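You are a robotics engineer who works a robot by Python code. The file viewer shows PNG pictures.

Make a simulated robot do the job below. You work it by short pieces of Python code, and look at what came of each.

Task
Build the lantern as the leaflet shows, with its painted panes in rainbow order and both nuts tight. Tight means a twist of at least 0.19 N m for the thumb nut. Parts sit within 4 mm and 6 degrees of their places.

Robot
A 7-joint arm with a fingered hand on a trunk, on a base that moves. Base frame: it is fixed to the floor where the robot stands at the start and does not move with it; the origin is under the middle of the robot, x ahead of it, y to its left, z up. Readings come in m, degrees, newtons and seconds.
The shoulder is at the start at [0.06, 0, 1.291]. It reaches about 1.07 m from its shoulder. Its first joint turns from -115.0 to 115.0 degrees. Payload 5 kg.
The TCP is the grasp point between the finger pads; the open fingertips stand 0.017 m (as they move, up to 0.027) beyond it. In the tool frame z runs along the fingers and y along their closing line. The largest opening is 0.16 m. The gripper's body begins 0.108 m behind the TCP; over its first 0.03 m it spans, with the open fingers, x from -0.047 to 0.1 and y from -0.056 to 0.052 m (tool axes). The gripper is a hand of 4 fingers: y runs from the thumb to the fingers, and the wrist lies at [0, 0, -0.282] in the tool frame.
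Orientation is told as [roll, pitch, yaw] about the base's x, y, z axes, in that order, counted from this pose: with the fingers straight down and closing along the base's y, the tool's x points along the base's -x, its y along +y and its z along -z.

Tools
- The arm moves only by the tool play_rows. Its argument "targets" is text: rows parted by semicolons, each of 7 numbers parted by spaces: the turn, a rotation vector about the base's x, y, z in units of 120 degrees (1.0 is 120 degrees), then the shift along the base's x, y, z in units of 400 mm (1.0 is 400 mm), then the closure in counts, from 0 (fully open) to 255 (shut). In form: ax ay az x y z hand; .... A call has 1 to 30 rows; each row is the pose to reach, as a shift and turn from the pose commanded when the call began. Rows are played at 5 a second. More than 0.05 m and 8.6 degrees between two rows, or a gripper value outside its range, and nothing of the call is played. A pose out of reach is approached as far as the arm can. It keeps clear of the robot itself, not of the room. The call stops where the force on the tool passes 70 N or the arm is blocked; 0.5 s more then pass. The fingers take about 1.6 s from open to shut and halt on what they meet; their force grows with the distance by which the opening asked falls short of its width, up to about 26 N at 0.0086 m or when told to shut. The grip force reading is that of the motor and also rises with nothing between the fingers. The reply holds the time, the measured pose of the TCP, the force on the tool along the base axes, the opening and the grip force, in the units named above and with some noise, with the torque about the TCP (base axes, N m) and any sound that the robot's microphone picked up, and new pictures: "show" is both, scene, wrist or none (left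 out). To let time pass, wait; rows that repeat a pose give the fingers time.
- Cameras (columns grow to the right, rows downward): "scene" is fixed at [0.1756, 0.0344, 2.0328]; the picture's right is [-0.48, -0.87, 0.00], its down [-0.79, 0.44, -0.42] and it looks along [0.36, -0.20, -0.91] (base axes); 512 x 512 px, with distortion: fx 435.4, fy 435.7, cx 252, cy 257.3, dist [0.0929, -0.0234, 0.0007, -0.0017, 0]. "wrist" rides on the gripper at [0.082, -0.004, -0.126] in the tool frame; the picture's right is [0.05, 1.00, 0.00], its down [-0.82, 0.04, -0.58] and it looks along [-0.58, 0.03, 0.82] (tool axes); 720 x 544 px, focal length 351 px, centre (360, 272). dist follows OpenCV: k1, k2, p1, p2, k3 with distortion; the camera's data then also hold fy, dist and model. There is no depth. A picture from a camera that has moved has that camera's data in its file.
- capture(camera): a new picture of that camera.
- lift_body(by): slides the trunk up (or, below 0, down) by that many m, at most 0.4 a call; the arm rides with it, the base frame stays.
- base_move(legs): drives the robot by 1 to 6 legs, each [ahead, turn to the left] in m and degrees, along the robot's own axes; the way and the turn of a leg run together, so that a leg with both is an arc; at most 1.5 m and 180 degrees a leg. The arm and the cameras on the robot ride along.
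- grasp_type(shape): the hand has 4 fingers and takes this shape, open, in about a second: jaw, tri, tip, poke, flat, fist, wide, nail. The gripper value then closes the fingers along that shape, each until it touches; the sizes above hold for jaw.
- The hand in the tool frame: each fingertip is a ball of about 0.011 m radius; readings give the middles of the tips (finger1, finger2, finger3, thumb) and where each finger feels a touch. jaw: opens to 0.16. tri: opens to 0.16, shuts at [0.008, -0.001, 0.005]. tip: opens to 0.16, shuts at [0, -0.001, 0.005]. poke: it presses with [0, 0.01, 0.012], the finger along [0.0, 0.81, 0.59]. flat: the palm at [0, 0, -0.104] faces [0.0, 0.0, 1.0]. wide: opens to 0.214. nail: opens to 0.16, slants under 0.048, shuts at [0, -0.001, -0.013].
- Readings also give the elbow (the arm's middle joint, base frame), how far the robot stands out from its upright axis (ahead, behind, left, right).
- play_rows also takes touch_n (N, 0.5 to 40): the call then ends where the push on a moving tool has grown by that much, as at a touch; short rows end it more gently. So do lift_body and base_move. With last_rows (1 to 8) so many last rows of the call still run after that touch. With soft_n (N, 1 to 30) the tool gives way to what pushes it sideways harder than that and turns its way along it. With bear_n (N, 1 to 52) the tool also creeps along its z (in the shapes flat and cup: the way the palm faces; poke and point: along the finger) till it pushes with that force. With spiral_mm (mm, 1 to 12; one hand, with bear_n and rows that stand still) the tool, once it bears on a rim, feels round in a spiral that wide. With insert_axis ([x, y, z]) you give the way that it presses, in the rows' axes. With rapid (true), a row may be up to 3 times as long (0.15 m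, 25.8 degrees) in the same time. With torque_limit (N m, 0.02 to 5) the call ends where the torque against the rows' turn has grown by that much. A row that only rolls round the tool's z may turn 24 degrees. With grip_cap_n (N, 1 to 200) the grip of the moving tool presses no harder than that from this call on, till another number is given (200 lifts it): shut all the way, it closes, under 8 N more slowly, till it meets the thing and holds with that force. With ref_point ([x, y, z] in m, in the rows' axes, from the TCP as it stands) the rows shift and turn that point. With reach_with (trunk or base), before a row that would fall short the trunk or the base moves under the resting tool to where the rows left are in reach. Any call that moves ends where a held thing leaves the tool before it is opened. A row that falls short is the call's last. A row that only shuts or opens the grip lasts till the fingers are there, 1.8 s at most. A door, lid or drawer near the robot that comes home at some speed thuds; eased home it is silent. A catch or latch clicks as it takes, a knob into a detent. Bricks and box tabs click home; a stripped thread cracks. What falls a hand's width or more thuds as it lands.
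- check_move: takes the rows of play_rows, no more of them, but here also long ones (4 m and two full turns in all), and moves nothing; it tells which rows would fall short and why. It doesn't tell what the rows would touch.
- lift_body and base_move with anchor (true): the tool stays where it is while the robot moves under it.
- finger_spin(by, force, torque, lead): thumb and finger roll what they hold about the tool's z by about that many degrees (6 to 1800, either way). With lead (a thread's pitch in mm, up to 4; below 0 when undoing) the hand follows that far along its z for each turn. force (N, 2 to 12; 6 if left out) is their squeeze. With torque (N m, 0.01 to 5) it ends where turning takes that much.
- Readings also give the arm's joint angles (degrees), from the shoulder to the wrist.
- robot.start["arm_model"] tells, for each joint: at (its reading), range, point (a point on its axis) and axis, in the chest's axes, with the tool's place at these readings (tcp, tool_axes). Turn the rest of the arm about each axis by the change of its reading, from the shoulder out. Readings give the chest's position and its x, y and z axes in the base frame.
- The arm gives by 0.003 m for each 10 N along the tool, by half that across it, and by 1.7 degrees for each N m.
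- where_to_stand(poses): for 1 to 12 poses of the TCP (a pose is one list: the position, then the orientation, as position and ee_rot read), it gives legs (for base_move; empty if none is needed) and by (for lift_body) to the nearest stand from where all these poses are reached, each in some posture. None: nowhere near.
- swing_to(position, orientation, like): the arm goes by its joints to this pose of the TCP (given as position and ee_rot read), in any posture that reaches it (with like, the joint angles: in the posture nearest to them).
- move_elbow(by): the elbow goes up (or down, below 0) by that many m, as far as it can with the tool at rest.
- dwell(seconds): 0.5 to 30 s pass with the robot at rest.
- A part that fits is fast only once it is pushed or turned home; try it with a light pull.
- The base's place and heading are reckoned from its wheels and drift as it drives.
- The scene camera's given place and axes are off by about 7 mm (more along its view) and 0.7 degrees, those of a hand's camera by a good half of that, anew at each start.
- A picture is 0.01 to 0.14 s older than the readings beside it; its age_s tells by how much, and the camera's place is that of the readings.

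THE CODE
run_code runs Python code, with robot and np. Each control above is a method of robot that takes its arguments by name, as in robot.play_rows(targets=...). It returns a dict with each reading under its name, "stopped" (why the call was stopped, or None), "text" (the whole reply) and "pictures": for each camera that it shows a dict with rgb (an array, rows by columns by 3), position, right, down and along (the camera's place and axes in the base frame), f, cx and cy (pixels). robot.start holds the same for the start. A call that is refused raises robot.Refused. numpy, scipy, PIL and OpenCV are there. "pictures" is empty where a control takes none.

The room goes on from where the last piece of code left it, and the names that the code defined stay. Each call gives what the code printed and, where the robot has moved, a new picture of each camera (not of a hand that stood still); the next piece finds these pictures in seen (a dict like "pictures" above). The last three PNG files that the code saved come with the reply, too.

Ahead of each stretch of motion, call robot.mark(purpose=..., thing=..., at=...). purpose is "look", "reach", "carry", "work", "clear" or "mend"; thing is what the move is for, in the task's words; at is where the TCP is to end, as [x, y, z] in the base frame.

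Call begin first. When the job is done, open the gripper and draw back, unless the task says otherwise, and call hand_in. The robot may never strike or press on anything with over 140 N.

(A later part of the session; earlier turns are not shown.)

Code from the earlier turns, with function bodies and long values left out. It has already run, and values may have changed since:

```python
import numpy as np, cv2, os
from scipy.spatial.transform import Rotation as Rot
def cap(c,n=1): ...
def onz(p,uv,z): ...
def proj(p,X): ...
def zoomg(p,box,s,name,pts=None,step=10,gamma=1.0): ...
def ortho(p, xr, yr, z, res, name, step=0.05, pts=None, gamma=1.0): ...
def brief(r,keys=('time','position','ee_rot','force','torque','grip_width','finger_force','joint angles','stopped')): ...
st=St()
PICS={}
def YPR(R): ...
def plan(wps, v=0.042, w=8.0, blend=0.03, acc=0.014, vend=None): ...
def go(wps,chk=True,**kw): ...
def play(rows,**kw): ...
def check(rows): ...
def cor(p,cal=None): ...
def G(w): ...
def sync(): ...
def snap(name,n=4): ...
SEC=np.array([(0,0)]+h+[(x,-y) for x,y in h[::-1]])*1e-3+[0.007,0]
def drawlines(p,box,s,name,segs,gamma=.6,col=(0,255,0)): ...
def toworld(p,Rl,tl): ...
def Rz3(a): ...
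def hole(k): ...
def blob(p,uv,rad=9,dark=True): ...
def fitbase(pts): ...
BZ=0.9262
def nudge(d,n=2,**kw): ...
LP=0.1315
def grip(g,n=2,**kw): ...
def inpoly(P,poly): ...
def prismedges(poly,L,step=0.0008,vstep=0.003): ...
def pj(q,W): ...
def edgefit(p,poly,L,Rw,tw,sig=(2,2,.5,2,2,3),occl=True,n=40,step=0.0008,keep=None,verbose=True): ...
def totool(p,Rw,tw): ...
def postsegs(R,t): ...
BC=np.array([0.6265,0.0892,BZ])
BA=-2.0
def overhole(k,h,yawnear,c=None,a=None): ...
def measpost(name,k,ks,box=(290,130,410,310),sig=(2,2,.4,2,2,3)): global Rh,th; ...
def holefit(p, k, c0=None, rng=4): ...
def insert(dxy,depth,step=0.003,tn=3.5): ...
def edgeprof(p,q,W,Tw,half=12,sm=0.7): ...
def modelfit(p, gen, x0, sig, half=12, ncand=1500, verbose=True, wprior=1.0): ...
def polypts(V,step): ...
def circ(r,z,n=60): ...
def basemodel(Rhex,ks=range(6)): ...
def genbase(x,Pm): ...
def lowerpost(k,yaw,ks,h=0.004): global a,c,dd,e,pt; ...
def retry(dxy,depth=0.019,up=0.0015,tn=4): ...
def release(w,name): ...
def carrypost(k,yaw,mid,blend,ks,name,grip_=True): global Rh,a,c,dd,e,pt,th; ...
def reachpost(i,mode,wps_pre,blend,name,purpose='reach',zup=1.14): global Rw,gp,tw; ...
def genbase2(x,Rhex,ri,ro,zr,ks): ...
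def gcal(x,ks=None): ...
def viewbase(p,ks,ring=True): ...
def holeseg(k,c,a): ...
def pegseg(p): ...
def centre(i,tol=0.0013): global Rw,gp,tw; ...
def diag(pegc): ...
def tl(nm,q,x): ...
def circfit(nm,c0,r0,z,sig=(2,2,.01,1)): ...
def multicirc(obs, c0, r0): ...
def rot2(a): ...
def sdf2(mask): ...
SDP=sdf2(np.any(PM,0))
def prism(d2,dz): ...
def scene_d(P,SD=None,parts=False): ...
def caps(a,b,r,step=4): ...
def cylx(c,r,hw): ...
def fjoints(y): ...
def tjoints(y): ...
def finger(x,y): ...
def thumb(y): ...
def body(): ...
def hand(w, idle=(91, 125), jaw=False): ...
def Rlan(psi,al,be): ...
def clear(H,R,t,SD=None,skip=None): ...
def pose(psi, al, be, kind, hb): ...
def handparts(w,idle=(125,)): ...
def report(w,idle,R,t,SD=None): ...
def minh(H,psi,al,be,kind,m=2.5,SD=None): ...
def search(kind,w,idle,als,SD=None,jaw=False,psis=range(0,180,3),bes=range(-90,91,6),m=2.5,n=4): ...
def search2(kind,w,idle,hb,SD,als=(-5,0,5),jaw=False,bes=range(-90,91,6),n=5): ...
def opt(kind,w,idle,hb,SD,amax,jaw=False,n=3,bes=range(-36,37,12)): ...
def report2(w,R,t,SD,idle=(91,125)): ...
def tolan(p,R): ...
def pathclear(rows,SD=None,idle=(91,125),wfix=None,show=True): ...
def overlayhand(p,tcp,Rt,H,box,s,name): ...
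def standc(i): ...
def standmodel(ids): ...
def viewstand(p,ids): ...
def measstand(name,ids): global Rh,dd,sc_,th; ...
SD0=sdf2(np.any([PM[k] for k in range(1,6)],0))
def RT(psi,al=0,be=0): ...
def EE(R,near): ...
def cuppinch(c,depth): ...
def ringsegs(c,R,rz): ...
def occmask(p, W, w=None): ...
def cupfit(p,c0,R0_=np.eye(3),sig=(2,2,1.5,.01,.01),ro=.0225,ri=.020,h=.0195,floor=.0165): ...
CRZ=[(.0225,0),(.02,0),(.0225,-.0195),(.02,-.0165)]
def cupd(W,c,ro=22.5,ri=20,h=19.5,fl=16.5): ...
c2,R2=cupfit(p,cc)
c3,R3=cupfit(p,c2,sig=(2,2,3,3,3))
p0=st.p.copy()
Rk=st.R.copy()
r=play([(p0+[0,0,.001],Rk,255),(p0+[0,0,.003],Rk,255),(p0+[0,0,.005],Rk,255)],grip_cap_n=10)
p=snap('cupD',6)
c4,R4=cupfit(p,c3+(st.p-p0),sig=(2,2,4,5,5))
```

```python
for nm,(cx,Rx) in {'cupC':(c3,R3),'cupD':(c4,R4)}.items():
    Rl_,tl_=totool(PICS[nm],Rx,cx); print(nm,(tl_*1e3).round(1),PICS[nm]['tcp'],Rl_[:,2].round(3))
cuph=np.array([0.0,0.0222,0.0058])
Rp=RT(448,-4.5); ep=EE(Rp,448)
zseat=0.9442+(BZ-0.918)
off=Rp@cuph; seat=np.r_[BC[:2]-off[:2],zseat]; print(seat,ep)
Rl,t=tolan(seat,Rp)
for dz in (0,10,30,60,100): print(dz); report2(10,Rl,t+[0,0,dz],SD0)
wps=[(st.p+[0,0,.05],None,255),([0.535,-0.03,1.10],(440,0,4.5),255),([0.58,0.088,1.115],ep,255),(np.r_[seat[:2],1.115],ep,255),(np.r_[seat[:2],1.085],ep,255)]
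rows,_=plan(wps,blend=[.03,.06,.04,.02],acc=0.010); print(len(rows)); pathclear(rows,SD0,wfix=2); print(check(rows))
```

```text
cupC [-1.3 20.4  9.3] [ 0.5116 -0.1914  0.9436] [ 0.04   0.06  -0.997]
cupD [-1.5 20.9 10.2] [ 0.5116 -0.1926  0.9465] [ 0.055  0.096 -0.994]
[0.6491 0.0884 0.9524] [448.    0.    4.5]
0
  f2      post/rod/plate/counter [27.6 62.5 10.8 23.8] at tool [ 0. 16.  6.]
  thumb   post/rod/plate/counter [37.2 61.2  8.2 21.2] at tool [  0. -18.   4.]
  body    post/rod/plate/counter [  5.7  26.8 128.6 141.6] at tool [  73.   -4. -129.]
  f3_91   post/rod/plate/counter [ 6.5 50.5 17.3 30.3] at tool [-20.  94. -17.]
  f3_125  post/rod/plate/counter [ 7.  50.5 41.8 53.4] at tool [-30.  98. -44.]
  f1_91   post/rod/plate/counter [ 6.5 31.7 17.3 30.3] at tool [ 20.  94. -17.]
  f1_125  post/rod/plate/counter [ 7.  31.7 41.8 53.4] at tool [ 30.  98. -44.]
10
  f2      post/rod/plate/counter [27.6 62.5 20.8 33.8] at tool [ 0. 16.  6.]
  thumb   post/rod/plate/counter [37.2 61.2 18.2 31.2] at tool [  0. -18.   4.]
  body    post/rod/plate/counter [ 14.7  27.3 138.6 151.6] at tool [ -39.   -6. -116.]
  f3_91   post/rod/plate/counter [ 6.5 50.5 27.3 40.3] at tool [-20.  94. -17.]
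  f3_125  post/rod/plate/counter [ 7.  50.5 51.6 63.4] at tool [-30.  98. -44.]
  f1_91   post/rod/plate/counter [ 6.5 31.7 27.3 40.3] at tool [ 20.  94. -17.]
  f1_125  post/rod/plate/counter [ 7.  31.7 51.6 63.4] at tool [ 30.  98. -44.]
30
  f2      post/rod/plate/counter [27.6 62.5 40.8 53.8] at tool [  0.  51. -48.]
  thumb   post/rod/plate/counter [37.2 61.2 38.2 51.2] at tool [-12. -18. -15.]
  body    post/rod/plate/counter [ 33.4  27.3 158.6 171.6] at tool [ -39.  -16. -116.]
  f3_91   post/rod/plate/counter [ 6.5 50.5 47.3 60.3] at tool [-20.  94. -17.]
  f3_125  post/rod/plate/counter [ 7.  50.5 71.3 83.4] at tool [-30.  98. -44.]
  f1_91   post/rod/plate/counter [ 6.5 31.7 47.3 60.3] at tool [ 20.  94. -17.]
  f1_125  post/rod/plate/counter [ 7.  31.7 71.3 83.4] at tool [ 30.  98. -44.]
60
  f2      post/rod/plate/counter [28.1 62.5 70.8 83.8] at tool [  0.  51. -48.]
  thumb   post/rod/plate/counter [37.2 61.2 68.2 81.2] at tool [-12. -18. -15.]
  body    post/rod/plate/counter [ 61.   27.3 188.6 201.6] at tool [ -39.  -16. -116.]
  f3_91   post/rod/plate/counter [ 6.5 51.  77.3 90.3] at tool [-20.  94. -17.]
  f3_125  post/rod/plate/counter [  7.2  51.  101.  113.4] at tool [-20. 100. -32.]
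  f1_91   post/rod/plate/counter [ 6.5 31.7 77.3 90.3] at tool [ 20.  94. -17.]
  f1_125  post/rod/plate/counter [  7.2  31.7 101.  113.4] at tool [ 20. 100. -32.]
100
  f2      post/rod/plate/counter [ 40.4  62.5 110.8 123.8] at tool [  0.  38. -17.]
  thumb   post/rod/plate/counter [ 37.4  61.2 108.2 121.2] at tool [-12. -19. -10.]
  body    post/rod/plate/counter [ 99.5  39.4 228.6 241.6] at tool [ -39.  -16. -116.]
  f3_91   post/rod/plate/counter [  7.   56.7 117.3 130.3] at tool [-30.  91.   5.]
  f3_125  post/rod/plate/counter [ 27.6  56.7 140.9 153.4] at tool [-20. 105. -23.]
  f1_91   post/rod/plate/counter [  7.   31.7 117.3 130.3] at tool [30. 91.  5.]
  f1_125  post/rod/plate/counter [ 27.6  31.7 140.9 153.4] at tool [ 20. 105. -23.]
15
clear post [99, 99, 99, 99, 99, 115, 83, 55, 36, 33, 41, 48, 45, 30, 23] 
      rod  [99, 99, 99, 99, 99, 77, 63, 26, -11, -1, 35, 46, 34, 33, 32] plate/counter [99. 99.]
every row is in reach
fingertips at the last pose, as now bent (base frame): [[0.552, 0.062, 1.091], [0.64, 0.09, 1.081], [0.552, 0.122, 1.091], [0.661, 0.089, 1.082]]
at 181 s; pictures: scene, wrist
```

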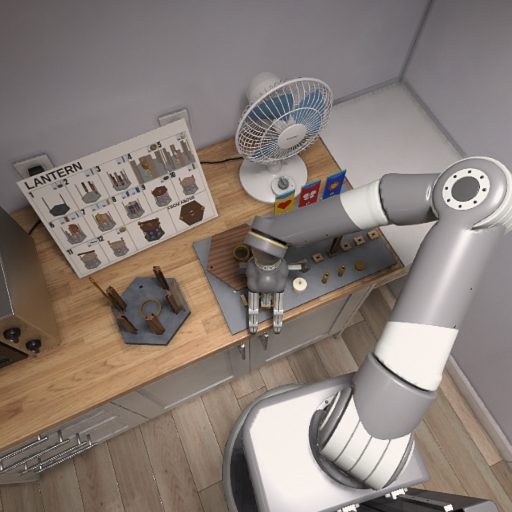

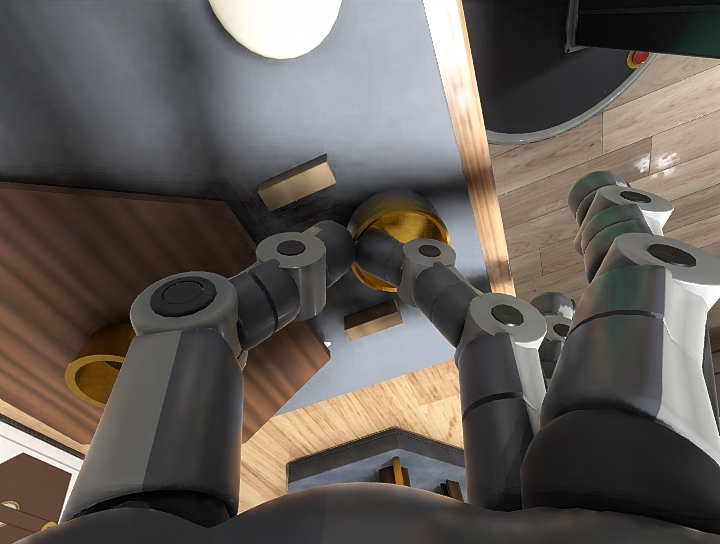

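```python
cuph=np.array([-0.0005,0.0212,0.008]); off=Rp@cuph; seat=np.r_[BC[:2]-off[:2],zseat]
wps=[(st.p+[0,0,.06],None,255),([0.56,-0.09,1.185],(436,0,4.5),255),(np.r_[seat[:2],1.19],ep,255),(np.r_[seat[:2],1.088],ep,255)]
rows,_=plan(wps,blend=[.04,.07,.05],acc=0.010); print(len(rows)); o=pathclear(rows,SD0,wfix=2); print(np.array([q[0] for q in rows]).round(3))
if o[:,:2].min()>15:
    robot.mark(purpose='carry',thing='candle cup',at=list(seat))
    r=go(wps,blend=[.04,.07,.05],acc=0.010); sync(); brief(r); print(r['touch'],(st.p-np.r_[seat[:2],1.088])*1e3)
    p=snap('cupE',4); c,a=viewbase(p,[0]); print(c,a)
```

```text
17
clear post [99, 99, 99, 99, 99, 99, 99, 144, 134, 121, 115, 114, 106, 75, 49, 33, 26] 
      rod  [99, 99, 99, 99, 99, 99, 99, 98, 71, 47, 39, 45, 50, 40, 33, 33, 31] plate/counter [99. 99.]
[[ 0.512 -0.193  0.954]
 [ 0.512 -0.192  0.971]
 [ 0.513 -0.189  0.998]
 [ 0.519 -0.178  1.032]
 [ 0.528 -0.158  1.066]
 [ 0.537 -0.139  1.1  ]
 [ 0.546 -0.119  1.134]
 [ 0.559 -0.094  1.163]
 [ 0.574 -0.061  1.181]
 [ 0.592 -0.026  1.187]
 [ 0.61   0.011  1.188]
 [ 0.628  0.047  1.189]
 [ 0.644  0.079  1.174]
 [ 0.648  0.088  1.14 ]
 [ 0.648  0.088  1.113]
 [ 0.648  0.088  1.096]
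 [ 0.648  0.088  1.088]]
{'time': 184.7, 'position': [0.6476, 0.0892, 1.0898], 'ee_rot': [4.6, -0.1, 88.1], 'force': [-0.1, 0.0, -0.3], 'torque': [-0.06, -0.02, 0.0], 'grip_width': 0.0, 'finger_force': 10.1, 'joint angles': [7.6, 57.6, 67.9, 94.1, -76.9, 84.6, -143.6], 'stopped': None}
[None, [-0.0007, 0.0024, 0.0048], None, [0.0006, -0.0023, 0.0052]] [-0.2556 -0.0346  1.7765]
fit [-0.08 -0.12  0.43  0.  ] [-662, -662, -662] 314
[0.6264 0.0891 0.9266] -1.9967212557907876
at 185 s; pictures: scene, wrist
```

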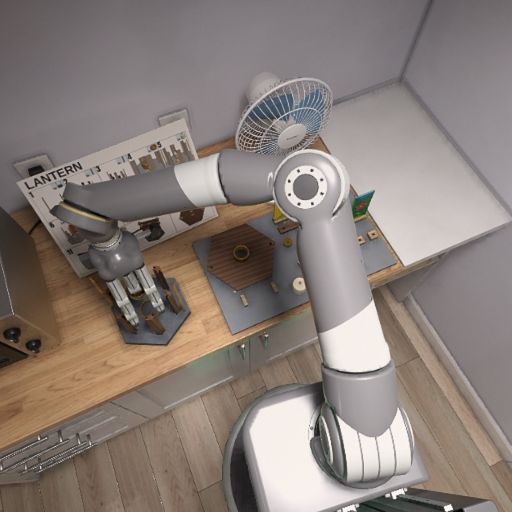

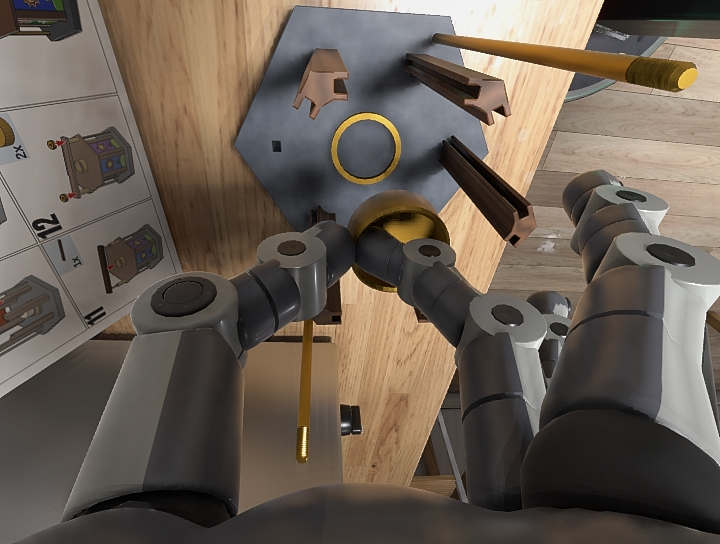

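```python
for k in (3,4,5):
    Rk_,tk_=edgefit(p,SEC,LP,Rz3(BA+60*k),hole(k)+[0,0,LP],sig=(2,2,.5,1,1,2)); print(k,((tk_-hole(k)-[0,0,LP])*1e3).round(1))
c5,R5=cupfit(p,*toworld(p,Rl_,tl_)[::-1],sig=(1,1,1,3,3)); print(totool(p,R5,c5)[1]*1e3,Rot.from_matrix(R5).as_rotvec(degrees=True))
wps=[(seat+[0,0,.016],ep,255)]
rows,_=plan(wps,acc=0.008); o=pathclear(rows,SD0,wfix=0,idle=(91,)); print(check(rows)); print(r['fingertips'])
drawlines(p,(290,160,470,340),4.5,'a.png',ringsegs(c5,R5,CRZ))
```

```text
edgefit [ 0.8  -0.58 -0.21  0.24  0.24 -1.58] [-1060, -1060, -1060, -1060, -1060, -1060] 495
3 [-0.8  0.6 -0.2]
edgefit [ 0.06 -0.63 -0.08  0.18  0.04  0.2 ] [-984, -984, -984, -984, -984, -984] 461
4 [-0.6  0.3 -0.1]
edgefit [-0.47  0.91  0.11 -0.18 -0.11  1.45] [-580, -580, -580, -580, -580, -580] 300
5 [0.6 0.8 0.1]
fit [ 0.26 -0.65  1.5  -0.76  0.48] [-244, -244, -244] 133
[-0.8685 20.7641  8.6357] [ 2.402  -1.1441 28.3986]
clear post [23, 13, 6, 6, 6, 6, 6, 6] 
      rod  [31, 31, 31, 29, 28, 28, 28, 28] plate/counter [25. 38.]
every row is in reach
fingertips at the last pose, as now bent (base frame): [[0.553, 0.062, 0.972], [0.64, 0.089, 0.963], [0.552, 0.122, 0.972], [0.66, 0.088, 0.963]]
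[[0.0294, 0.0951, 0.0036], [-0.0005, 0.0092, 0.0063], [-0.0304, 0.0987, 0.0039], [-0.0001, -0.0105, 0.0043]]
at 185 s; pictures: scene, wrist, a.png
```

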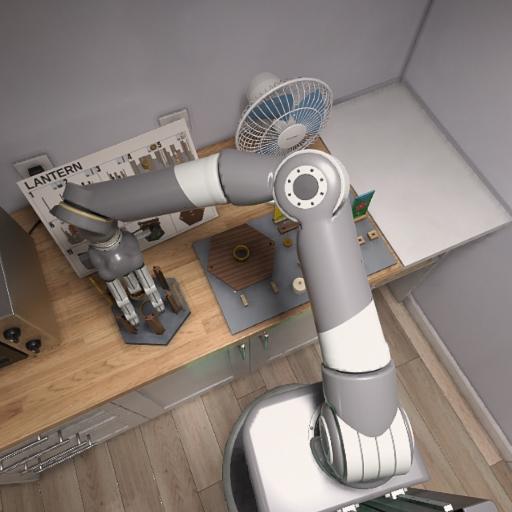

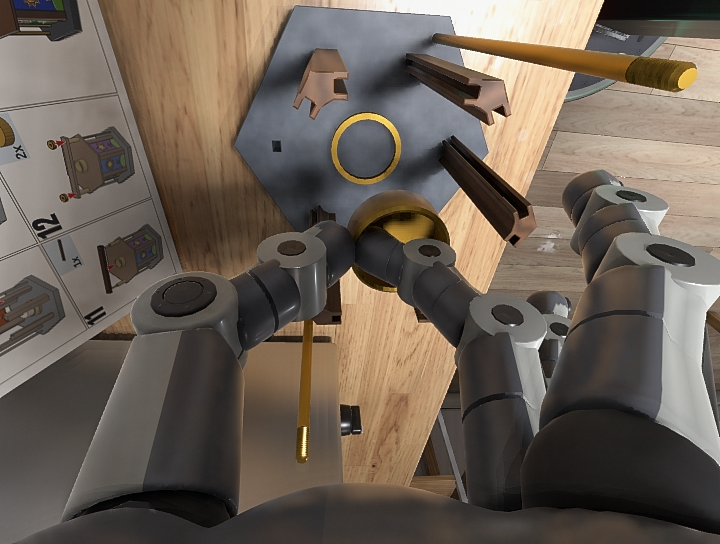

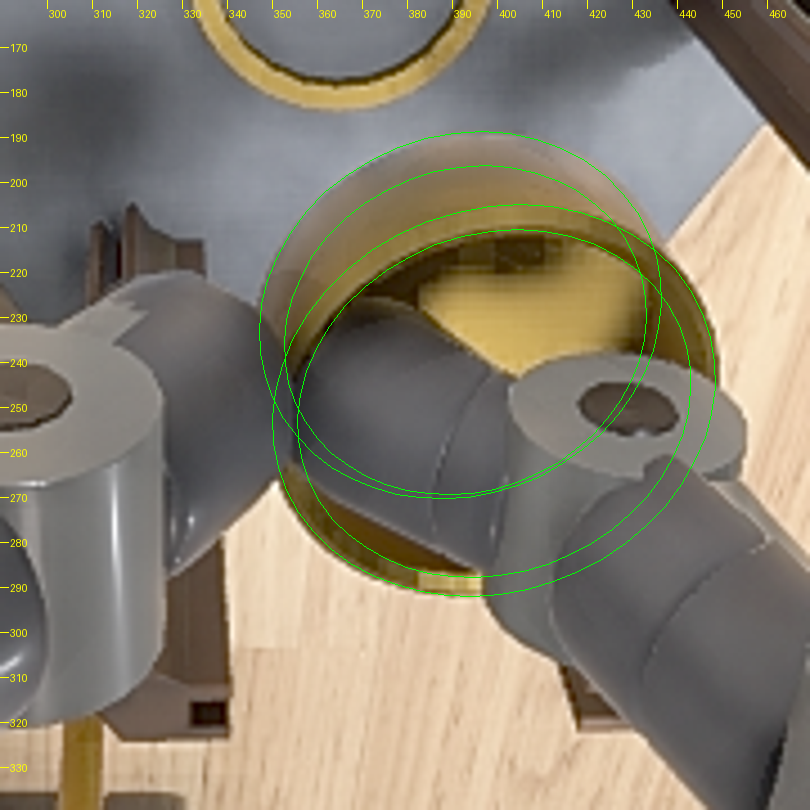

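```python
robot.mark(purpose='carry',thing='candle cup',at=list(seat))
tgt=seat+[0,0,.013]
r=go([(tgt,ep,255)],acc=0.006,v=0.02,touch_n=3,chk=False); sync(); brief(r); print(r['touch'],(st.p-tgt)*1e3)
p=snap('cupF',6); c,a=viewbase(p,[0],ring=False); print(c,a)
Rl5,tl5=totool(PICS['cupE'],R5,c5)
c6,R6=cupfit(p,*toworld(p,Rl5,tl5)[::-1],sig=(1,1,1,3,3)); print(totool(p,R6,c6)[1]*1e3,Rot.from_matrix(R6).as_rotvec(degrees=True))
print('bottom - ring',((c6+R6@[0,0,-.0195]-c)*1e3).round(1))
drawlines(p,(290,130,470,310),5,'a.png',ringsegs(c6,R6,CRZ[::2])+ringsegs(c,np.eye(3),[(.0235,.0048),(.0282,.0048)]))
zoomg(p,(290,130,470,310),5,'b.png',gamma=.6)
```

```text
{'time': 190.1, 'position': [0.6504, 0.0897, 0.9656], 'ee_rot': [4.1, 0.1, 88.1], 'force': [0.1, 0.2, -0.7], 'torque': [-0.02, 0.0, 0.0], 'grip_width': 0.0, 'finger_force': 10.4, 'joint angles': [4.0, 67.7, 60.3, 94.4, -83.1, 74.0, -135.8], 'stopped': None}
[None, [-0.0001, 0.0018, 0.0054], None, [0.0005, -0.002, 0.0047]] [2.5318 1.803  0.8514]
fit [-0.22  1.42  1.15  0.01] [-285, -285, -285] 194
[0.6263 0.0906 0.9274] -1.989707069932894
fit [ 0.03 -0.95 -0.19  3.9   1.26] [-109, -109, -109] 131
[ 0.0757 20.6873  8.8251] [ 6.1307 -1.1889 28.2513]
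bottom - ring [ 3.1  1.9 12.2]
at 190 s; pictures: scene, wrist, a.png, b.png
```

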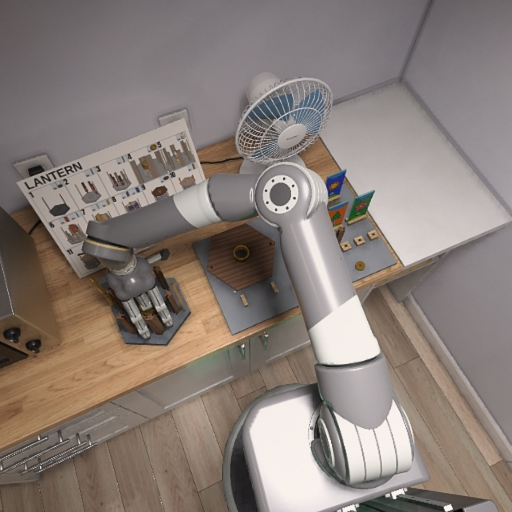

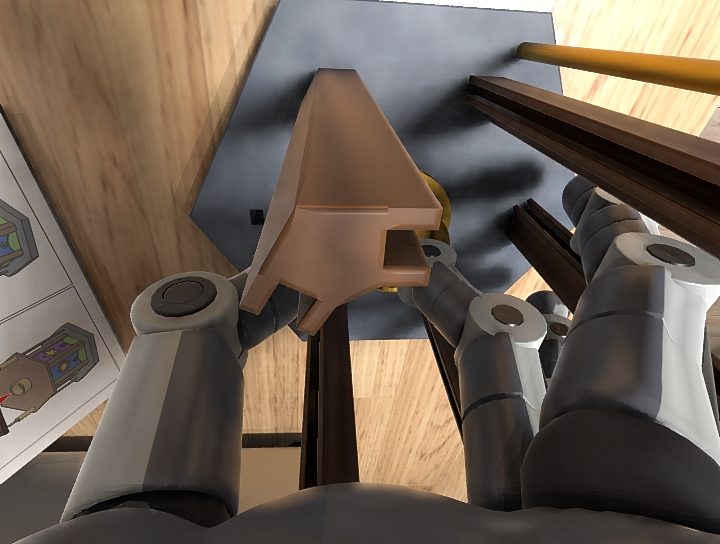

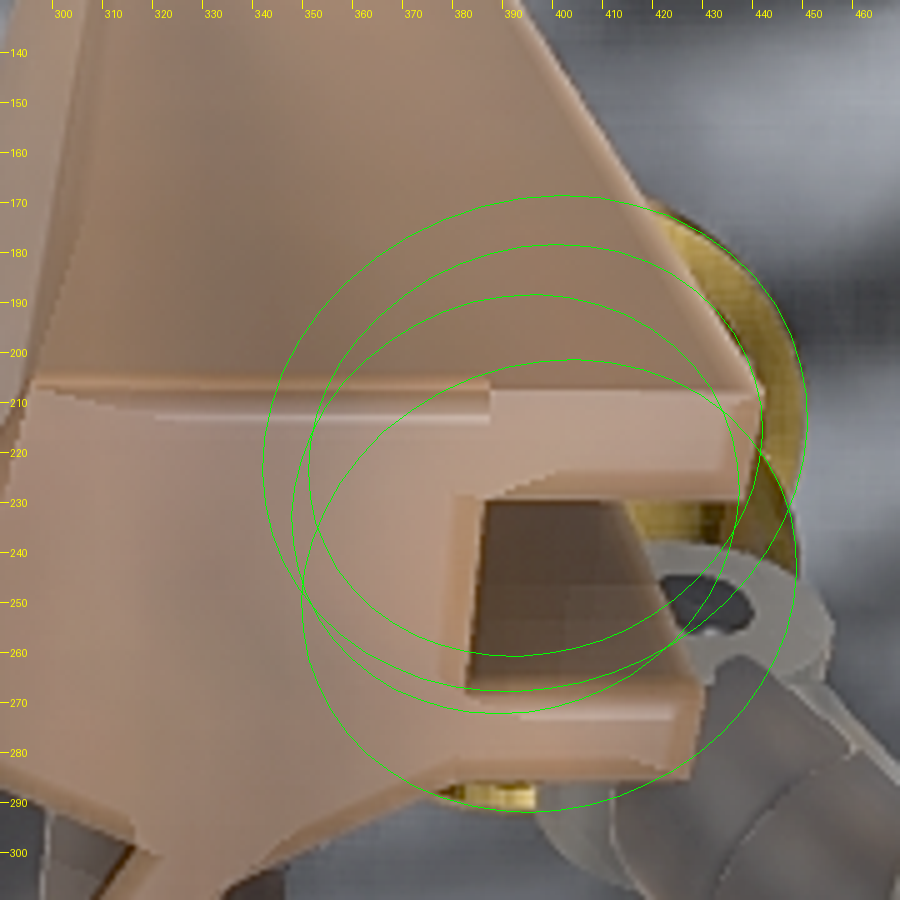

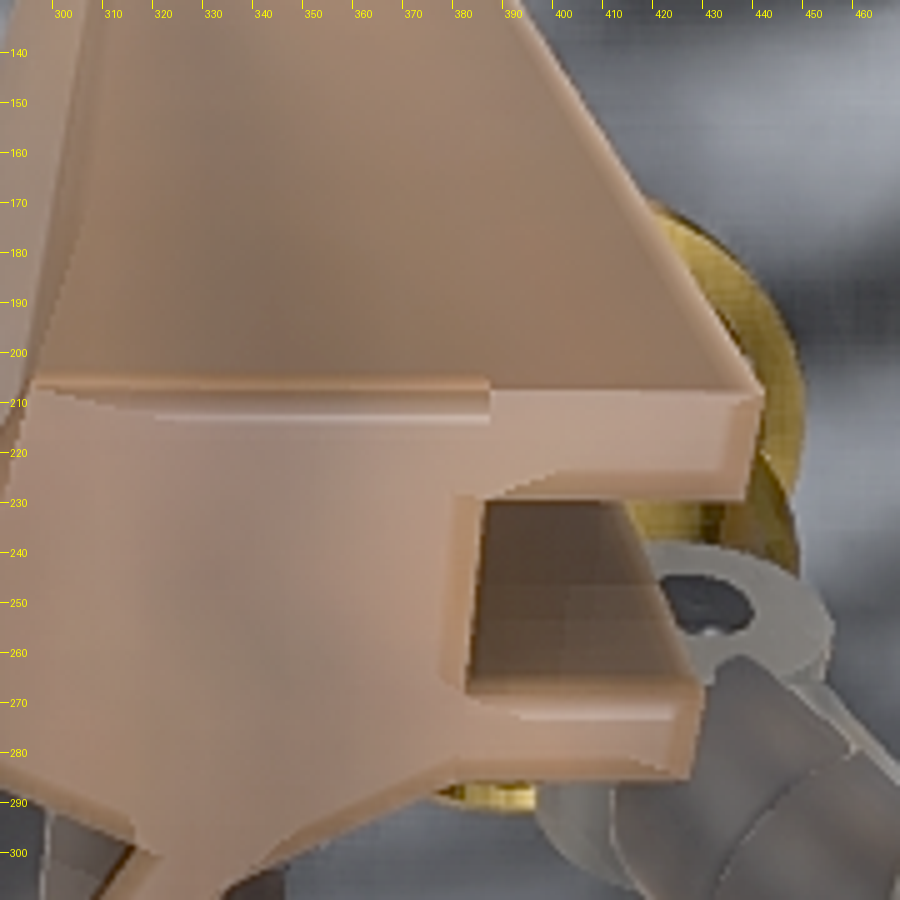

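```python
for nm,(Rx,cx) in {'cupC':(R3,c3),'cupD':(R4,c4),'cupE':(R5,c5)}.items():
    Rl_,tl_=totool(PICS[nm],Rx,cx); b=tl_+Rl_@[0,0,-.0195]; print(nm,(b*1e3).round(1),((p['tcp']+p['Rt']@b-c)*1e3).round(1))
for nm in ('cupB',):
    pass
c7,a7=viewbase(p,[0],ring=False)
# ring edge only
Pm=circ(.0282,.0048,120); k=(Pm[0][:,0]<-.008)&(Pm[0][:,1]<0.004)&(Pm[0][:,1]>-.024)
P1,T1=basemodel(0.1042,[0]); P_=np.vstack([P1,Pm[0][k]]);T_=np.vstack([T1,Pm[1][k]])
x=modelfit(p,lambda x:genbase(x,(P_,T_)),np.zeros(4),(1.5,1.5,1,.15),half=8,ncand=400); print(BC+x[:3]*1e-3)
print(p['tcp'],YPR(p['Rt']))
```

```text
cupC [-2.  19.3 28.7] [ 3.2  1.8 11.7]
cupD [-2.6 19.  29.5] [ 3.4  2.4 10.8]
cupE [-1.7 19.  28. ] [ 3.5  1.5 12.3]
fit [-0.22  1.42  1.15  0.01] [-285, -285, -285] 194
fit [-0.11  1.51  1.07 -0.  ] [-328, -328, -328] 216
[0.6264 0.0907 0.9273]
[0.6508 0.0897 0.9663] [88.0492  0.0787  4.2417]
at 190 s; pictures: none, as the robot has not moved
```

```python
bh=np.array([-0.0009,0.0189,0.0268])
def ringview(name):
    global c
    p=snap(name,5); x=modelfit(p,lambda x:genbase(x,(P_,T_)),np.r_[(c-BC)*1e3,0],(1.5,1.5,1,.15),half=8,ncand=400); c=BC+x[:3]*1e-3
    dd=p['tcp']+p['Rt']@bh-c; print('bottom-ring',(dd*1e3).round(1)); return p,dd
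dd=p['tcp']+p['Rt']@bh-c; print(dd*1e3)
tgt=st.p+np.r_[-dd[:2],-0.0055]
r=play([(st.p+(tgt-st.p)*[1,1,.4],st.R,255),(tgt,st.R,255)]); sync(); brief(r)
p,dd=ringview('cupG')
```

```text
[ 3.6904  0.6932 13.5701]
{'time': 190.9, 'position': [0.6467, 0.0888, 0.96], 'ee_rot': [4.1, 0.1, 88.1], 'force': [-0.5, 0.0, -0.9], 'torque': [-0.01, -0.03, -0.02], 'grip_width': 0.0, 'finger_force': 10.0, 'joint angles': [4.1, 67.9, 60.0, 95.1, -83.4, 73.2, -134.9], 'stopped': None}
fit [-0.5   1.42  1.32 -0.03] [-279, -279, -279] 216
bottom-ring [-0.4  0.5  7.7]
at 191 s; pictures: scene, wrist
```

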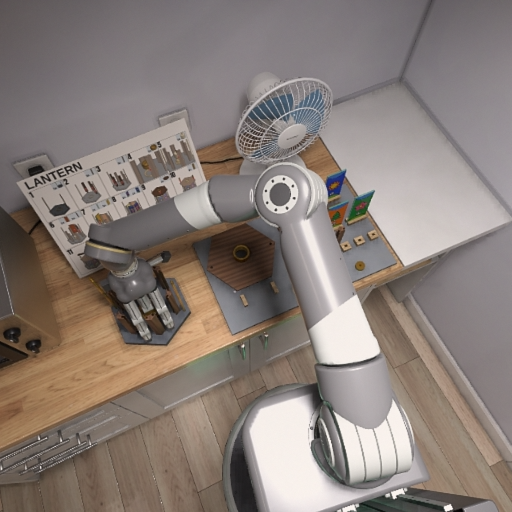

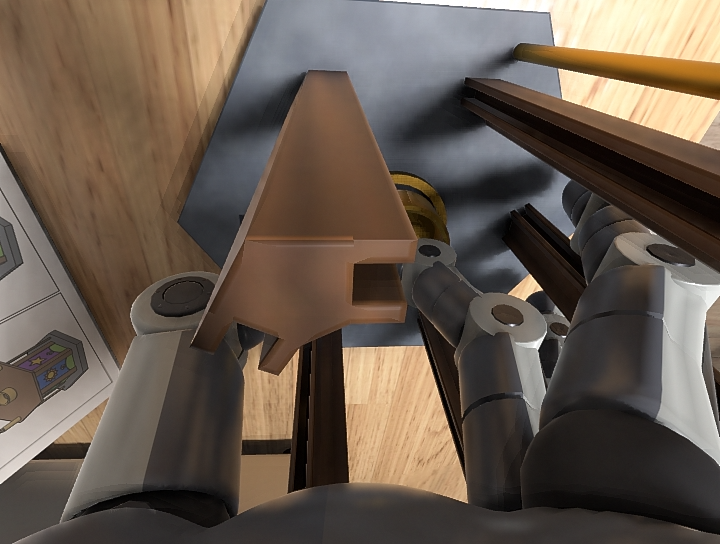

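```python
r=insert(np.array([0.0002,-0.0004]),0.0095,step=0.002,tn=2.5); print(r['torque'],r['touch'])
p,dd=ringview('cupH'); zoomg(p,(340,140,480,280),6,'a.png',gamma=.6)
```

```text
moved [-0.3 -1.4 -7.4] [1.8, 0.6, -0.2] 9.9 stopped in row 6: the force on the tool changed by as much as was asked; the commanded pose now lies on the row's line, as far along as the tool got None
[0.0, -0.06, 0.0] [None, [0.0005, 0.0019, 0.0062], None, [0.0001, -0.0024, 0.0049]]
fit [-0.21  1.02  1.77 -0.02] [-247, -247, -247] 216
bottom-ring [-1.  -0.4 -0.1]
at 193 s; pictures: scene, wrist, a.png
```

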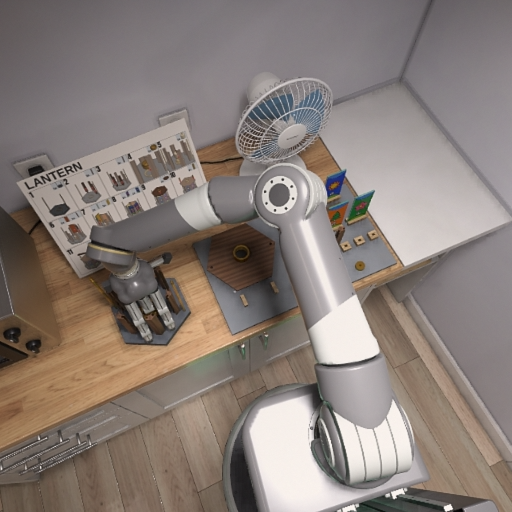

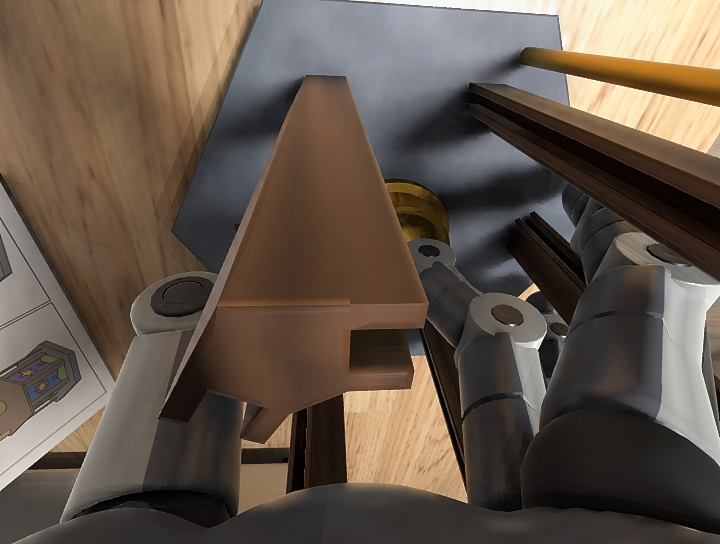

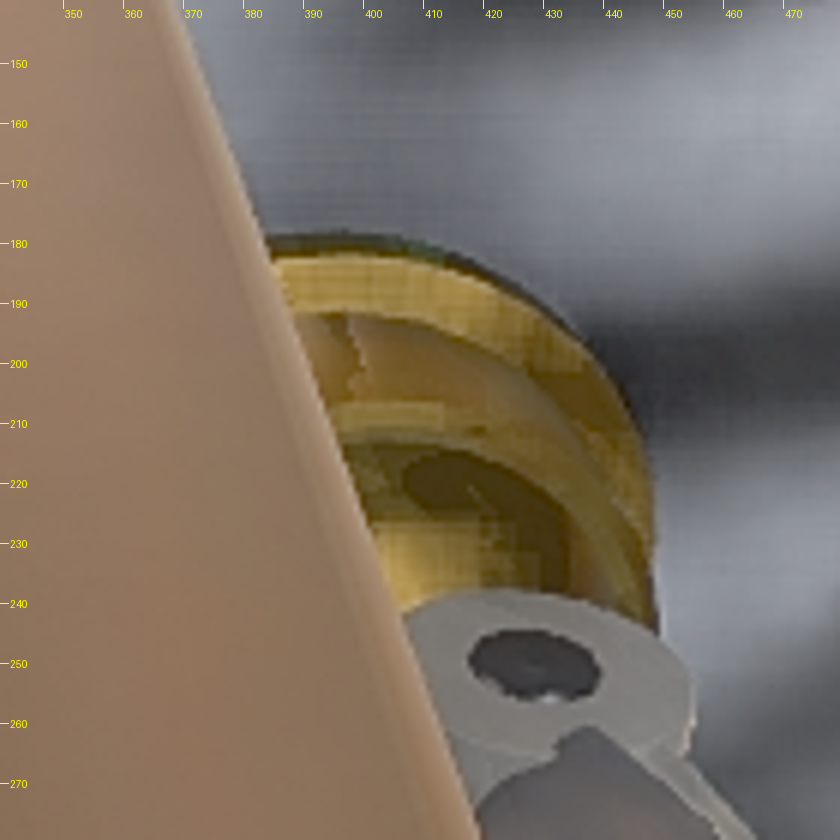

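```python
BOX=np.array([[x,y,z,6.] for x in(-50,-60) for y in(-8,0,8) for z in(-140,-150,-160,-170)])
def clear_c(psi,al,be,hb,ws=(36,42),verbose=False):
    R,t=pose(psi,al,be,'A',hb); m=[]
    for w in ws:
        H=np.vstack([hand(w,(91,108,125)),BOX])
        for dz in (0,8,16,24,32,45,60,75,90):
            D=scene_d(H[:,:3]@R.T+t+[0,0,dz],SD0,True)-H[:,3]; m.append(D[:2].min())
    return min(m)
res=[]
for psi in range(280,300,2):
    for al in (-4,0,3,6,9):
        for be in (0,5,10,15,20):
            res.append((clear_c(psi,al,be,37),psi,al,be))
res.sort(reverse=True); print(np.round(res[:15],1))
print([r_ for r_ in np.round(res,1) if r_[3]==0][:3],[r_ for r_ in np.round(res,1) if r_[3]==5][:3])
```

```text
Traceback (most recent call last):
  File "code112", line 13, in <module>
    res.append((clear_c(psi,al,be,37),psi,al,be))
                ~~~~~~~^^^^^^^^^^^^^^
  File "code112", line 7, in clear_c
    D=scene_d(H[:,:3]@R.T+t+[0,0,dz],SD0,True)-H[:,3]; m.append(D[:2].min())
      ~~~~~~~^^^^^^^^^^^^^^^^^^^^^^^^^^^^^^^^^
  File "code81", line 12, in scene_d
    ij=((P[:,:2]+320)/res).T; a=prism(map_coordinates(SDP if SD is None else SD,ij,order=1,mode='nearest'),P[:,2]-131.5)
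        ~~~~~~~~~~~~~^~~~
ValueError: operands could not be broadcast together with shapes (1574,2) (0,)
at 193 s; pictures: none, as the robot has not moved
```

```python
print(SDP.shape)
res=640/(SDP.shape[0]) if SDP.shape[0]%2==0 else 640/(SDP.shape[0]-1); print(res)
RES_=res
rr=[]
for psi in range(280,300,2):
    for al in (-4,0,3,6,9):
        for be in (0,5,10,15,20):
            rr.append((clear_c(psi,al,be,37),psi,al,be))
rr.sort(reverse=True); print(np.round(rr[:15],1))
print([r_ for r_ in np.round(rr,1) if r_[3]==0][:3],[r_ for r_ in np.round(rr,1) if r_[3]==5][:3])
```

```text
(1280, 1280)
0.5
[[  4.6 288.    9.   10. ]
 [  4.3 290.    6.   10. ]
 [  4.2 290.    9.   10. ]
 [  3.5 288.    6.   10. ]
 [  3.2 290.    3.   10. ]
 [  2.6 290.    0.   10. ]
 [  2.5 286.    9.   10. ]
 [  2.5 292.    9.   10. ]
 [  2.2 288.    3.   10. ]
 [  2.  292.    6.   10. ]
 [  1.6 288.    0.   10. ]
 [  1.2 286.    6.   10. ]
 [  1.  284.    9.   15. ]
 [  1.  286.    9.   15. ]
 [  1.  290.    9.    5. ]]
[array([ -5.2, 286. ,   9. ,   0. ]), array([ -5.3, 284. ,   9. ,   0. ]), array([ -5.6, 282. ,   9. ,   0. ])] [array([  1., 290.,   9.,   5.]), array([  0.5, 290. ,   6. ,   5. ]), array([ -0., 290.,   3.,   5.])]
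at 193 s; pictures: none, as the robot has not moved
```

```python
for al in (-2,2,6):
    best=max((clear_c(psi,al,be,37,ws=(34,40)),psi,al,be) for psi in (287,288,289,290,291,292) for be in (7,8,9,10,11,12,13))
    print(np.round(best,1)); R,t=pose(best[1],al,best[3],'A',37)
    for dz in (0,30):
        print(' dz',dz); report2(40,R,t+[0,0,dz],SD0)
```

```text
[  2. 290.  -2.   9.]
 dz 0
  f2      post/rod/plate/counter [24.5 46.8 26.2 39.2] at tool [10. 52. -2.]
  thumb   post/rod/plate/counter [ 2.4 27.5 24.3 37.3] at tool [ 16. -68. -39.]
  body    post/rod/plate/counter [  9.6   3.8 139.4 152.4] at tool [ -29.  -48. -160.]
  f3_91   post/rod/plate/counter [ 8.2 76.4 24.4 37.4] at tool [ -30.   38. -106.]
  f3_125  post/rod/plate/counter [ 8.2 81.5 51.7 58.8] at tool [ -30.   38. -106.]
  f1_91   post/rod/plate/counter [ 2.  18.2 34.  46.8] at tool [ 42.  63. -48.]
  f1_125  post/rod/plate/counter [ 7.1 22.5 64.7 68.1] at tool [ 30.  59. -82.]
 dz 30
  f2      post/rod/plate/counter [24.5 46.8 56.2 69.2] at tool [10. 52. -2.]
  thumb   post/rod/plate/counter [ 2.4 27.5 54.3 67.3] at tool [ 16. -68. -39.]
  body    post/rod/plate/counter [ 39.4   4.7 169.4 182.4] at tool [ -39.  -48. -145.]
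  f3_91   post/rod/plate/counter [25.8 76.4 54.4 67.4] at tool [-30.  49. -85.]
  f3_125  post/rod/plate/counter [28.9 81.5 79.8 88.8] at tool [-30.  46. -93.]
  f1_91   post/rod/plate/counter [ 2.  18.2 63.9 76.8] at tool [ 42.  63. -48.]
  f1_125  post/rod/plate/counter [10.6 22.5 91.9 98.1] at tool [ 42.  74. -56.]
[  3.2 289.    2.   10. ]
 dz 0
  f2      post/rod/plate/counter [24.9 47.1 24.1 37.1] at tool [ 0. 31.  6.]
  thumb   post/rod/plate/counter [ 3.3 26.9 26.5 39.5] at tool [ 16. -73. -42.]
  body    post/rod/plate/counter [  9.4  13.3 138.2 151.2] at tool [ -39.   14. -116.]
  f3_91   post/rod/plate/counter [10.2 76.9 17.6 30.6] at tool [ -30.   38. -106.]
  f3_125  post/rod/plate/counter [10.2 83.3 43.9 49.6] at tool [ -30.   38. -106.]
  f1_91   post/rod/plate/counter [ 4.3 19.6 28.4 41. ] at tool [ 42.  61. -51.]
  f1_125  post/rod/plate/counter [ 9.9 25.2 58.5 60. ] at tool [ 30.  56. -85.]
 dz 30
  f2      post/rod/plate/counter [24.9 47.1 54.1 67.1] at tool [10. 52. -2.]
  thumb   post/rod/plate/counter [ 3.3 26.9 56.5 69.5] at tool [ 16. -73. -42.]
  body    post/rod/plate/counter [ 38.4  13.3 168.2 181.2] at tool [ -39.  -48. -130.]
  f3_91   post/rod/plate/counter [26.2 76.9 47.6 60.6] at tool [-30.  46. -88.]
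  f3_125  post/rod/plate/counter [28.6 83.3 71.3 79.6] at tool [-30.  43. -96.]
  f1_91   post/rod/plate/counter [ 4.3 19.6 58.2 71. ] at tool [ 42.  61. -51.]
  f1_125  post/rod/plate/counter [13.4 25.2 85.  90. ] at tool [ 42.  72. -60.]
[  4.6 289.    6.   10. ]
 dz 0
  f2      post/rod/plate/counter [24.3 46.4 22.  35. ] at tool [ 0. 31.  6.]
  thumb   post/rod/plate/counter [ 4.6 26.6 28.8 41.8] at tool [ 16. -73. -42.]
  body    post/rod/plate/counter [  8.8  22.9 136.  149. ] at tool [ -39.   14. -116.]
  f3_91   post/rod/plate/counter [15.4 75.7 11.4 24.4] at tool [-30.  91.   5.]
  f3_125  post/rod/plate/counter [15.4 82.9 37.2 40.9] at tool [ -30.   38. -106.]
  f1_91   post/rod/plate/counter [ 5.5 19.2 22.1 34.8] at tool [ 42.  61. -51.]
  f1_125  post/rod/plate/counter [10.3 25.5 52.2 51.3] at tool [ 30.  50. -90.]
 dz 30
  f2      post/rod/plate/counter [24.3 46.4 52.  65. ] at tool [10. 52. -2.]
  thumb   post/rod/plate/counter [ 4.6 26.6 58.8 71.8] at tool [ 16. -73. -42.]
  body    post/rod/plate/counter [ 37.4  22.9 166.  179. ] at tool [ -39.  -48. -130.]
  f3_91   post/rod/plate/counter [29.  75.7 41.4 54.4] at tool [-30.  44. -91.]
  f3_125  post/rod/plate/counter [30.5 82.9 63.5 70.9] at tool [-30.  40. -98.]
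  f1_91   post/rod/plate/counter [ 5.5 19.2 52.  64.8] at tool [ 42.  61. -51.]
  f1_125  post/rod/plate/counter [15.4 25.5 77.6 81.3] at tool [ 30.  68. -74.]
at 193 s; pictures: none, as the robot has not moved
```

```python
CAN=np.array([0.4869,-0.2836,0.9527])
def canpinch(c,R,depth=0.007): return c-[0,0,depth]-R@np.array([0,-0.001,0.005])
def capsd(W,a,b,r):
    a=np.array(a);b=np.array(b);t=np.clip((W-a)@(b-a)/((b-a)@(b-a)),0,1); return np.linalg.norm(W-a-t[:,None]*(b-a),axis=1)-r
OB={'post':((0.531,-0.419,.92),(0.531,-0.419,1.056),.014),'sp1':((0.4707,-0.3551,.92),(0.4707,-0.3551,.958),.006),'sp2':((0.4662,-0.405,.92),(0.4662,-0.405,.958),.006),'stick':((0.503,-0.226,.924),(0.543,-0.226,.924),.008)}
for psi in (390,405,420):
    Rq=RT(psi,4,10); g=canpinch(CAN,Rq); H=np.vstack([hand(50,(91,125)),BOX]); W=H[:,:3]@Rq.T*1e-3+g; r_=H[:,3]*1e-3
    print(psi,EE(Rq,psi).round(1),{k:round((capsd(W,*v)-r_).min()*1e3) for k,v in OB.items()},'low',(W[:,2]-r_).min().round(4))
    low=(W[:,2]-r_)<0.945; print('   idle low',W[low&(H[:,1]>70)].round(3)[:3])
Rq=RT(405,4,10); g=canpinch(CAN,Rq); H=hand(50,(91,125)); W=H[:,:3]@Rq.T*1e-3+g
ortho(cor(PICS['scene0']),(0.38,0.78),(-0.6,-0.05),0.925,0.0006,'a.png',pts=W[(W[:,2]-H[:,3]*1e-3)<0.975])
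```

```text
390 [390.  10.  -4.] {'post': 56, 'sp1': 34, 'sp2': 75, 'stick': 29} low 0.9231
   idle low [[ 0.466 -0.19   0.934]
 [ 0.467 -0.19   0.938]
 [ 0.468 -0.191  0.943]]
405 [405.  10.  -4.] {'post': 66, 'sp1': 44, 'sp2': 87, 'stick': 38} low 0.9231
   idle low [[ 0.442 -0.199  0.934]
 [ 0.443 -0.199  0.938]
 [ 0.445 -0.199  0.943]]
420 [420.  10.  -4.] {'post': 81, 'sp1': 54, 'sp2': 98, 'stick': 46} low 0.9231
   idle low [[ 0.422 -0.213  0.934]
 [ 0.423 -0.213  0.938]
 [ 0.424 -0.213  0.943]]
at 193 s; pictures: a.png
```

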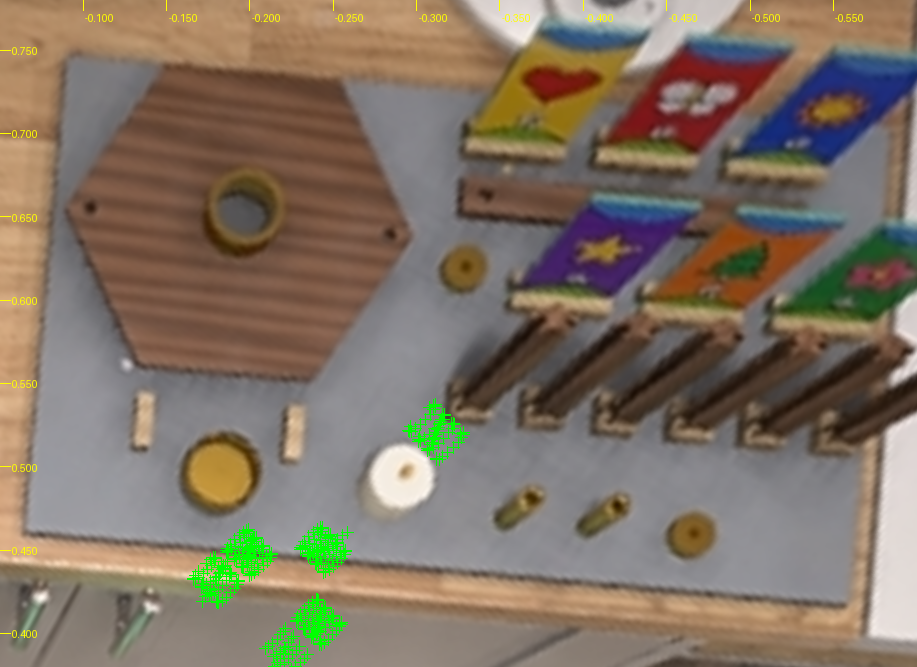

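```python
Rq=RT(405,4,10); eq=EE(Rq,405); g=canpinch(CAN,Rq)
r=release(0.009,'candle cup'); print(r['touch'],r['fingertips'])
p0=st.p.copy(); up=np.r_[seat[:2],1.10]
wps=[(up,ep,G(.009)),(up+[0,0,.08],ep,G(.009)),([0.56,-0.09,1.175],(428,5,0),G(.03)),(g+[0,0,.13],eq,G(.05)),(g+[0,0,.028],eq,G(.05))]
bl=[.01,.04,.07,.05]
rows,_=plan(wps,blend=bl,acc=0.009); o=pathclear(rows,SD0); print(check(rows))
assert o[:,0].min()>3 and o[:,1].min()>12
robot.mark(purpose='reach',thing='candle',at=list(g))
r=go(wps,blend=bl,acc=0.009); sync(); brief(r); print((st.p-g)*1e3)
p=snap('can0',5)
```

```text
released 194.1 0.0093 [1.1, -0.9, 0.7]
Traceback (most recent call last):
  File "code116", line 2, in <module>
    r=release(0.009,'candle cup'); print(r['touch'],r['fingertips'])
                                         ~^^^^^^^^^
KeyError: 'touch'
at 194 s; pictures: scene, wrist
```

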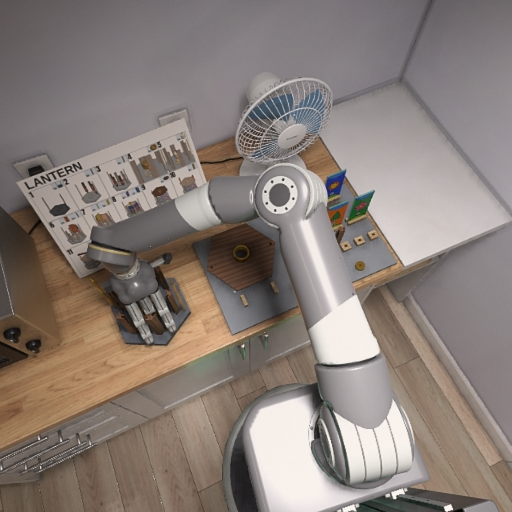

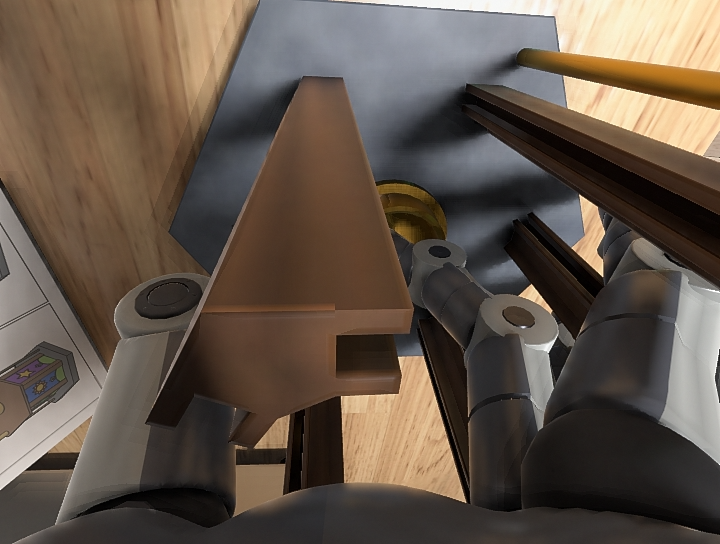

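```python
p0=st.p.copy(); up=np.r_[seat[:2]+[-0.001,0],1.10]; print(p0,up)
wps=[(up,ep,G(.009)),(up+[0,0,.08],ep,G(.009)),([0.56,-0.09,1.175],(428,5,0),G(.03)),(g+[0,0,.13],eq,G(.05)),(g+[0,0,.028],eq,G(.05))]
bl=[.01,.04,.07,.05]
rows,_=plan(wps,blend=bl,acc=0.008); o=pathclear(rows,SD0); print(check(rows))
assert o[:,0].min()>3 and o[:,1].min()>12
robot.mark(purpose='reach',thing='candle',at=list(g))
r=go(wps,blend=bl,acc=0.008); sync(); brief(r); print((st.p-g)*1e3)
p=snap('can0',5)
```

```text
[0.6451 0.0872 0.9525] [0.6472 0.0879 1.1   ]
clear post [4, 4, 5, 5, 6, 23, 62, 94, 103, 105, 113, 130, 143, 99, 99, 99, 99, 99, 99, 99, 99, 99] 
      rod  [28, 28, 28, 28, 31, 31, 35, 44, 34, 27, 40, 71, 95, 99, 99, 99, 99, 99, 99, 99, 99, 99] plate/counter [12. 25.]
every row is in reach
fingertips at the last pose, as now bent (base frame): [[0.389, -0.226, 0.979], [0.477, -0.273, 0.973], [0.429, -0.183, 0.97], [0.498, -0.293, 0.976]]
{'time': 198.9, 'position': [0.4866, -0.2816, 0.9785], 'ee_rot': [-3.9, 10.2, 44.9], 'force': [0.4, 0.5, 0.3], 'torque': [-0.02, 0.0, -0.02], 'grip_width': 0.0487, 'finger_force': 0.0, 'joint angles': [51.3, 47.3, 56.6, 131.7, -90.4, 60.1, -103.8], 'stopped': None}
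[ 0.4151 -1.3688 30.1218]
at 199 s; pictures: scene, wrist
```

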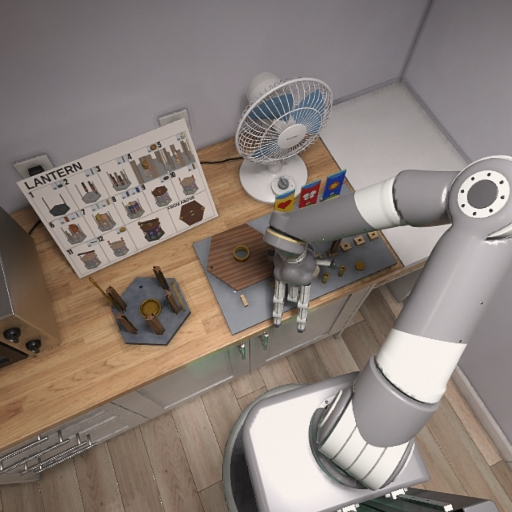

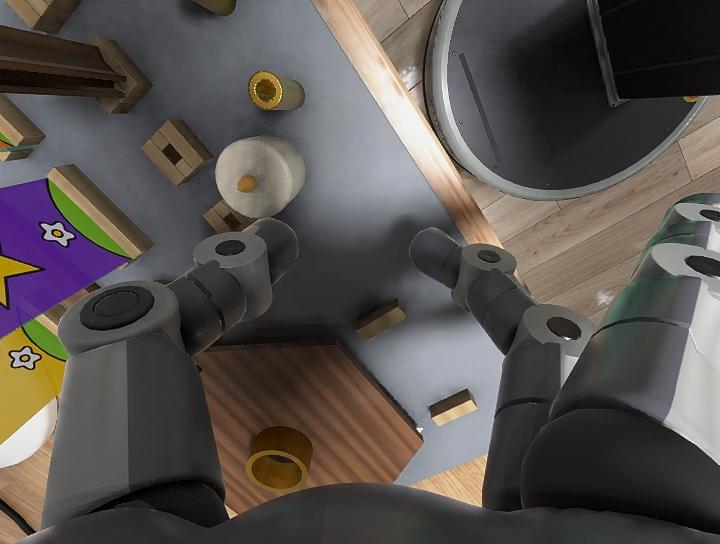

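```python
q=cor(p)
print('expected uv',proj(q,CAN).round(0))
print('top centre',onz(q,(254,177),0.9527),'flame',onz(q,(244,185),0.9716))
print('spacer',onz(q,(265,90),0.964),'stick',onz(q,(382,320),0.930),onz(q,(453,411),0.930))
for nm in ('cupA','cupD','precup'):
    print(nm,proj(cor(PICS[nm]),CAN).round(0))
zoomg(p,(130,50,330,270),4.5,'a.png',gamma=.7)
sc=cap('scene',6); zoomg(sc,(230,200,380,340),6,'b.png',gamma=.8)
```

```text
expected uv [[357. 237.]]
top centre [ 0.5044 -0.3377  0.9527] flame [ 0.503  -0.3363  0.9716]
spacer [ 0.471  -0.3562  0.964 ] stick [ 0.518  -0.2271  0.93  ] [ 0.5279 -0.1361  0.93  ]
cupA [[278. -33.]]
cupD [[275. -23.]]
precup [[278. -33.]]
at 199 s; pictures: a.png, b.png
```

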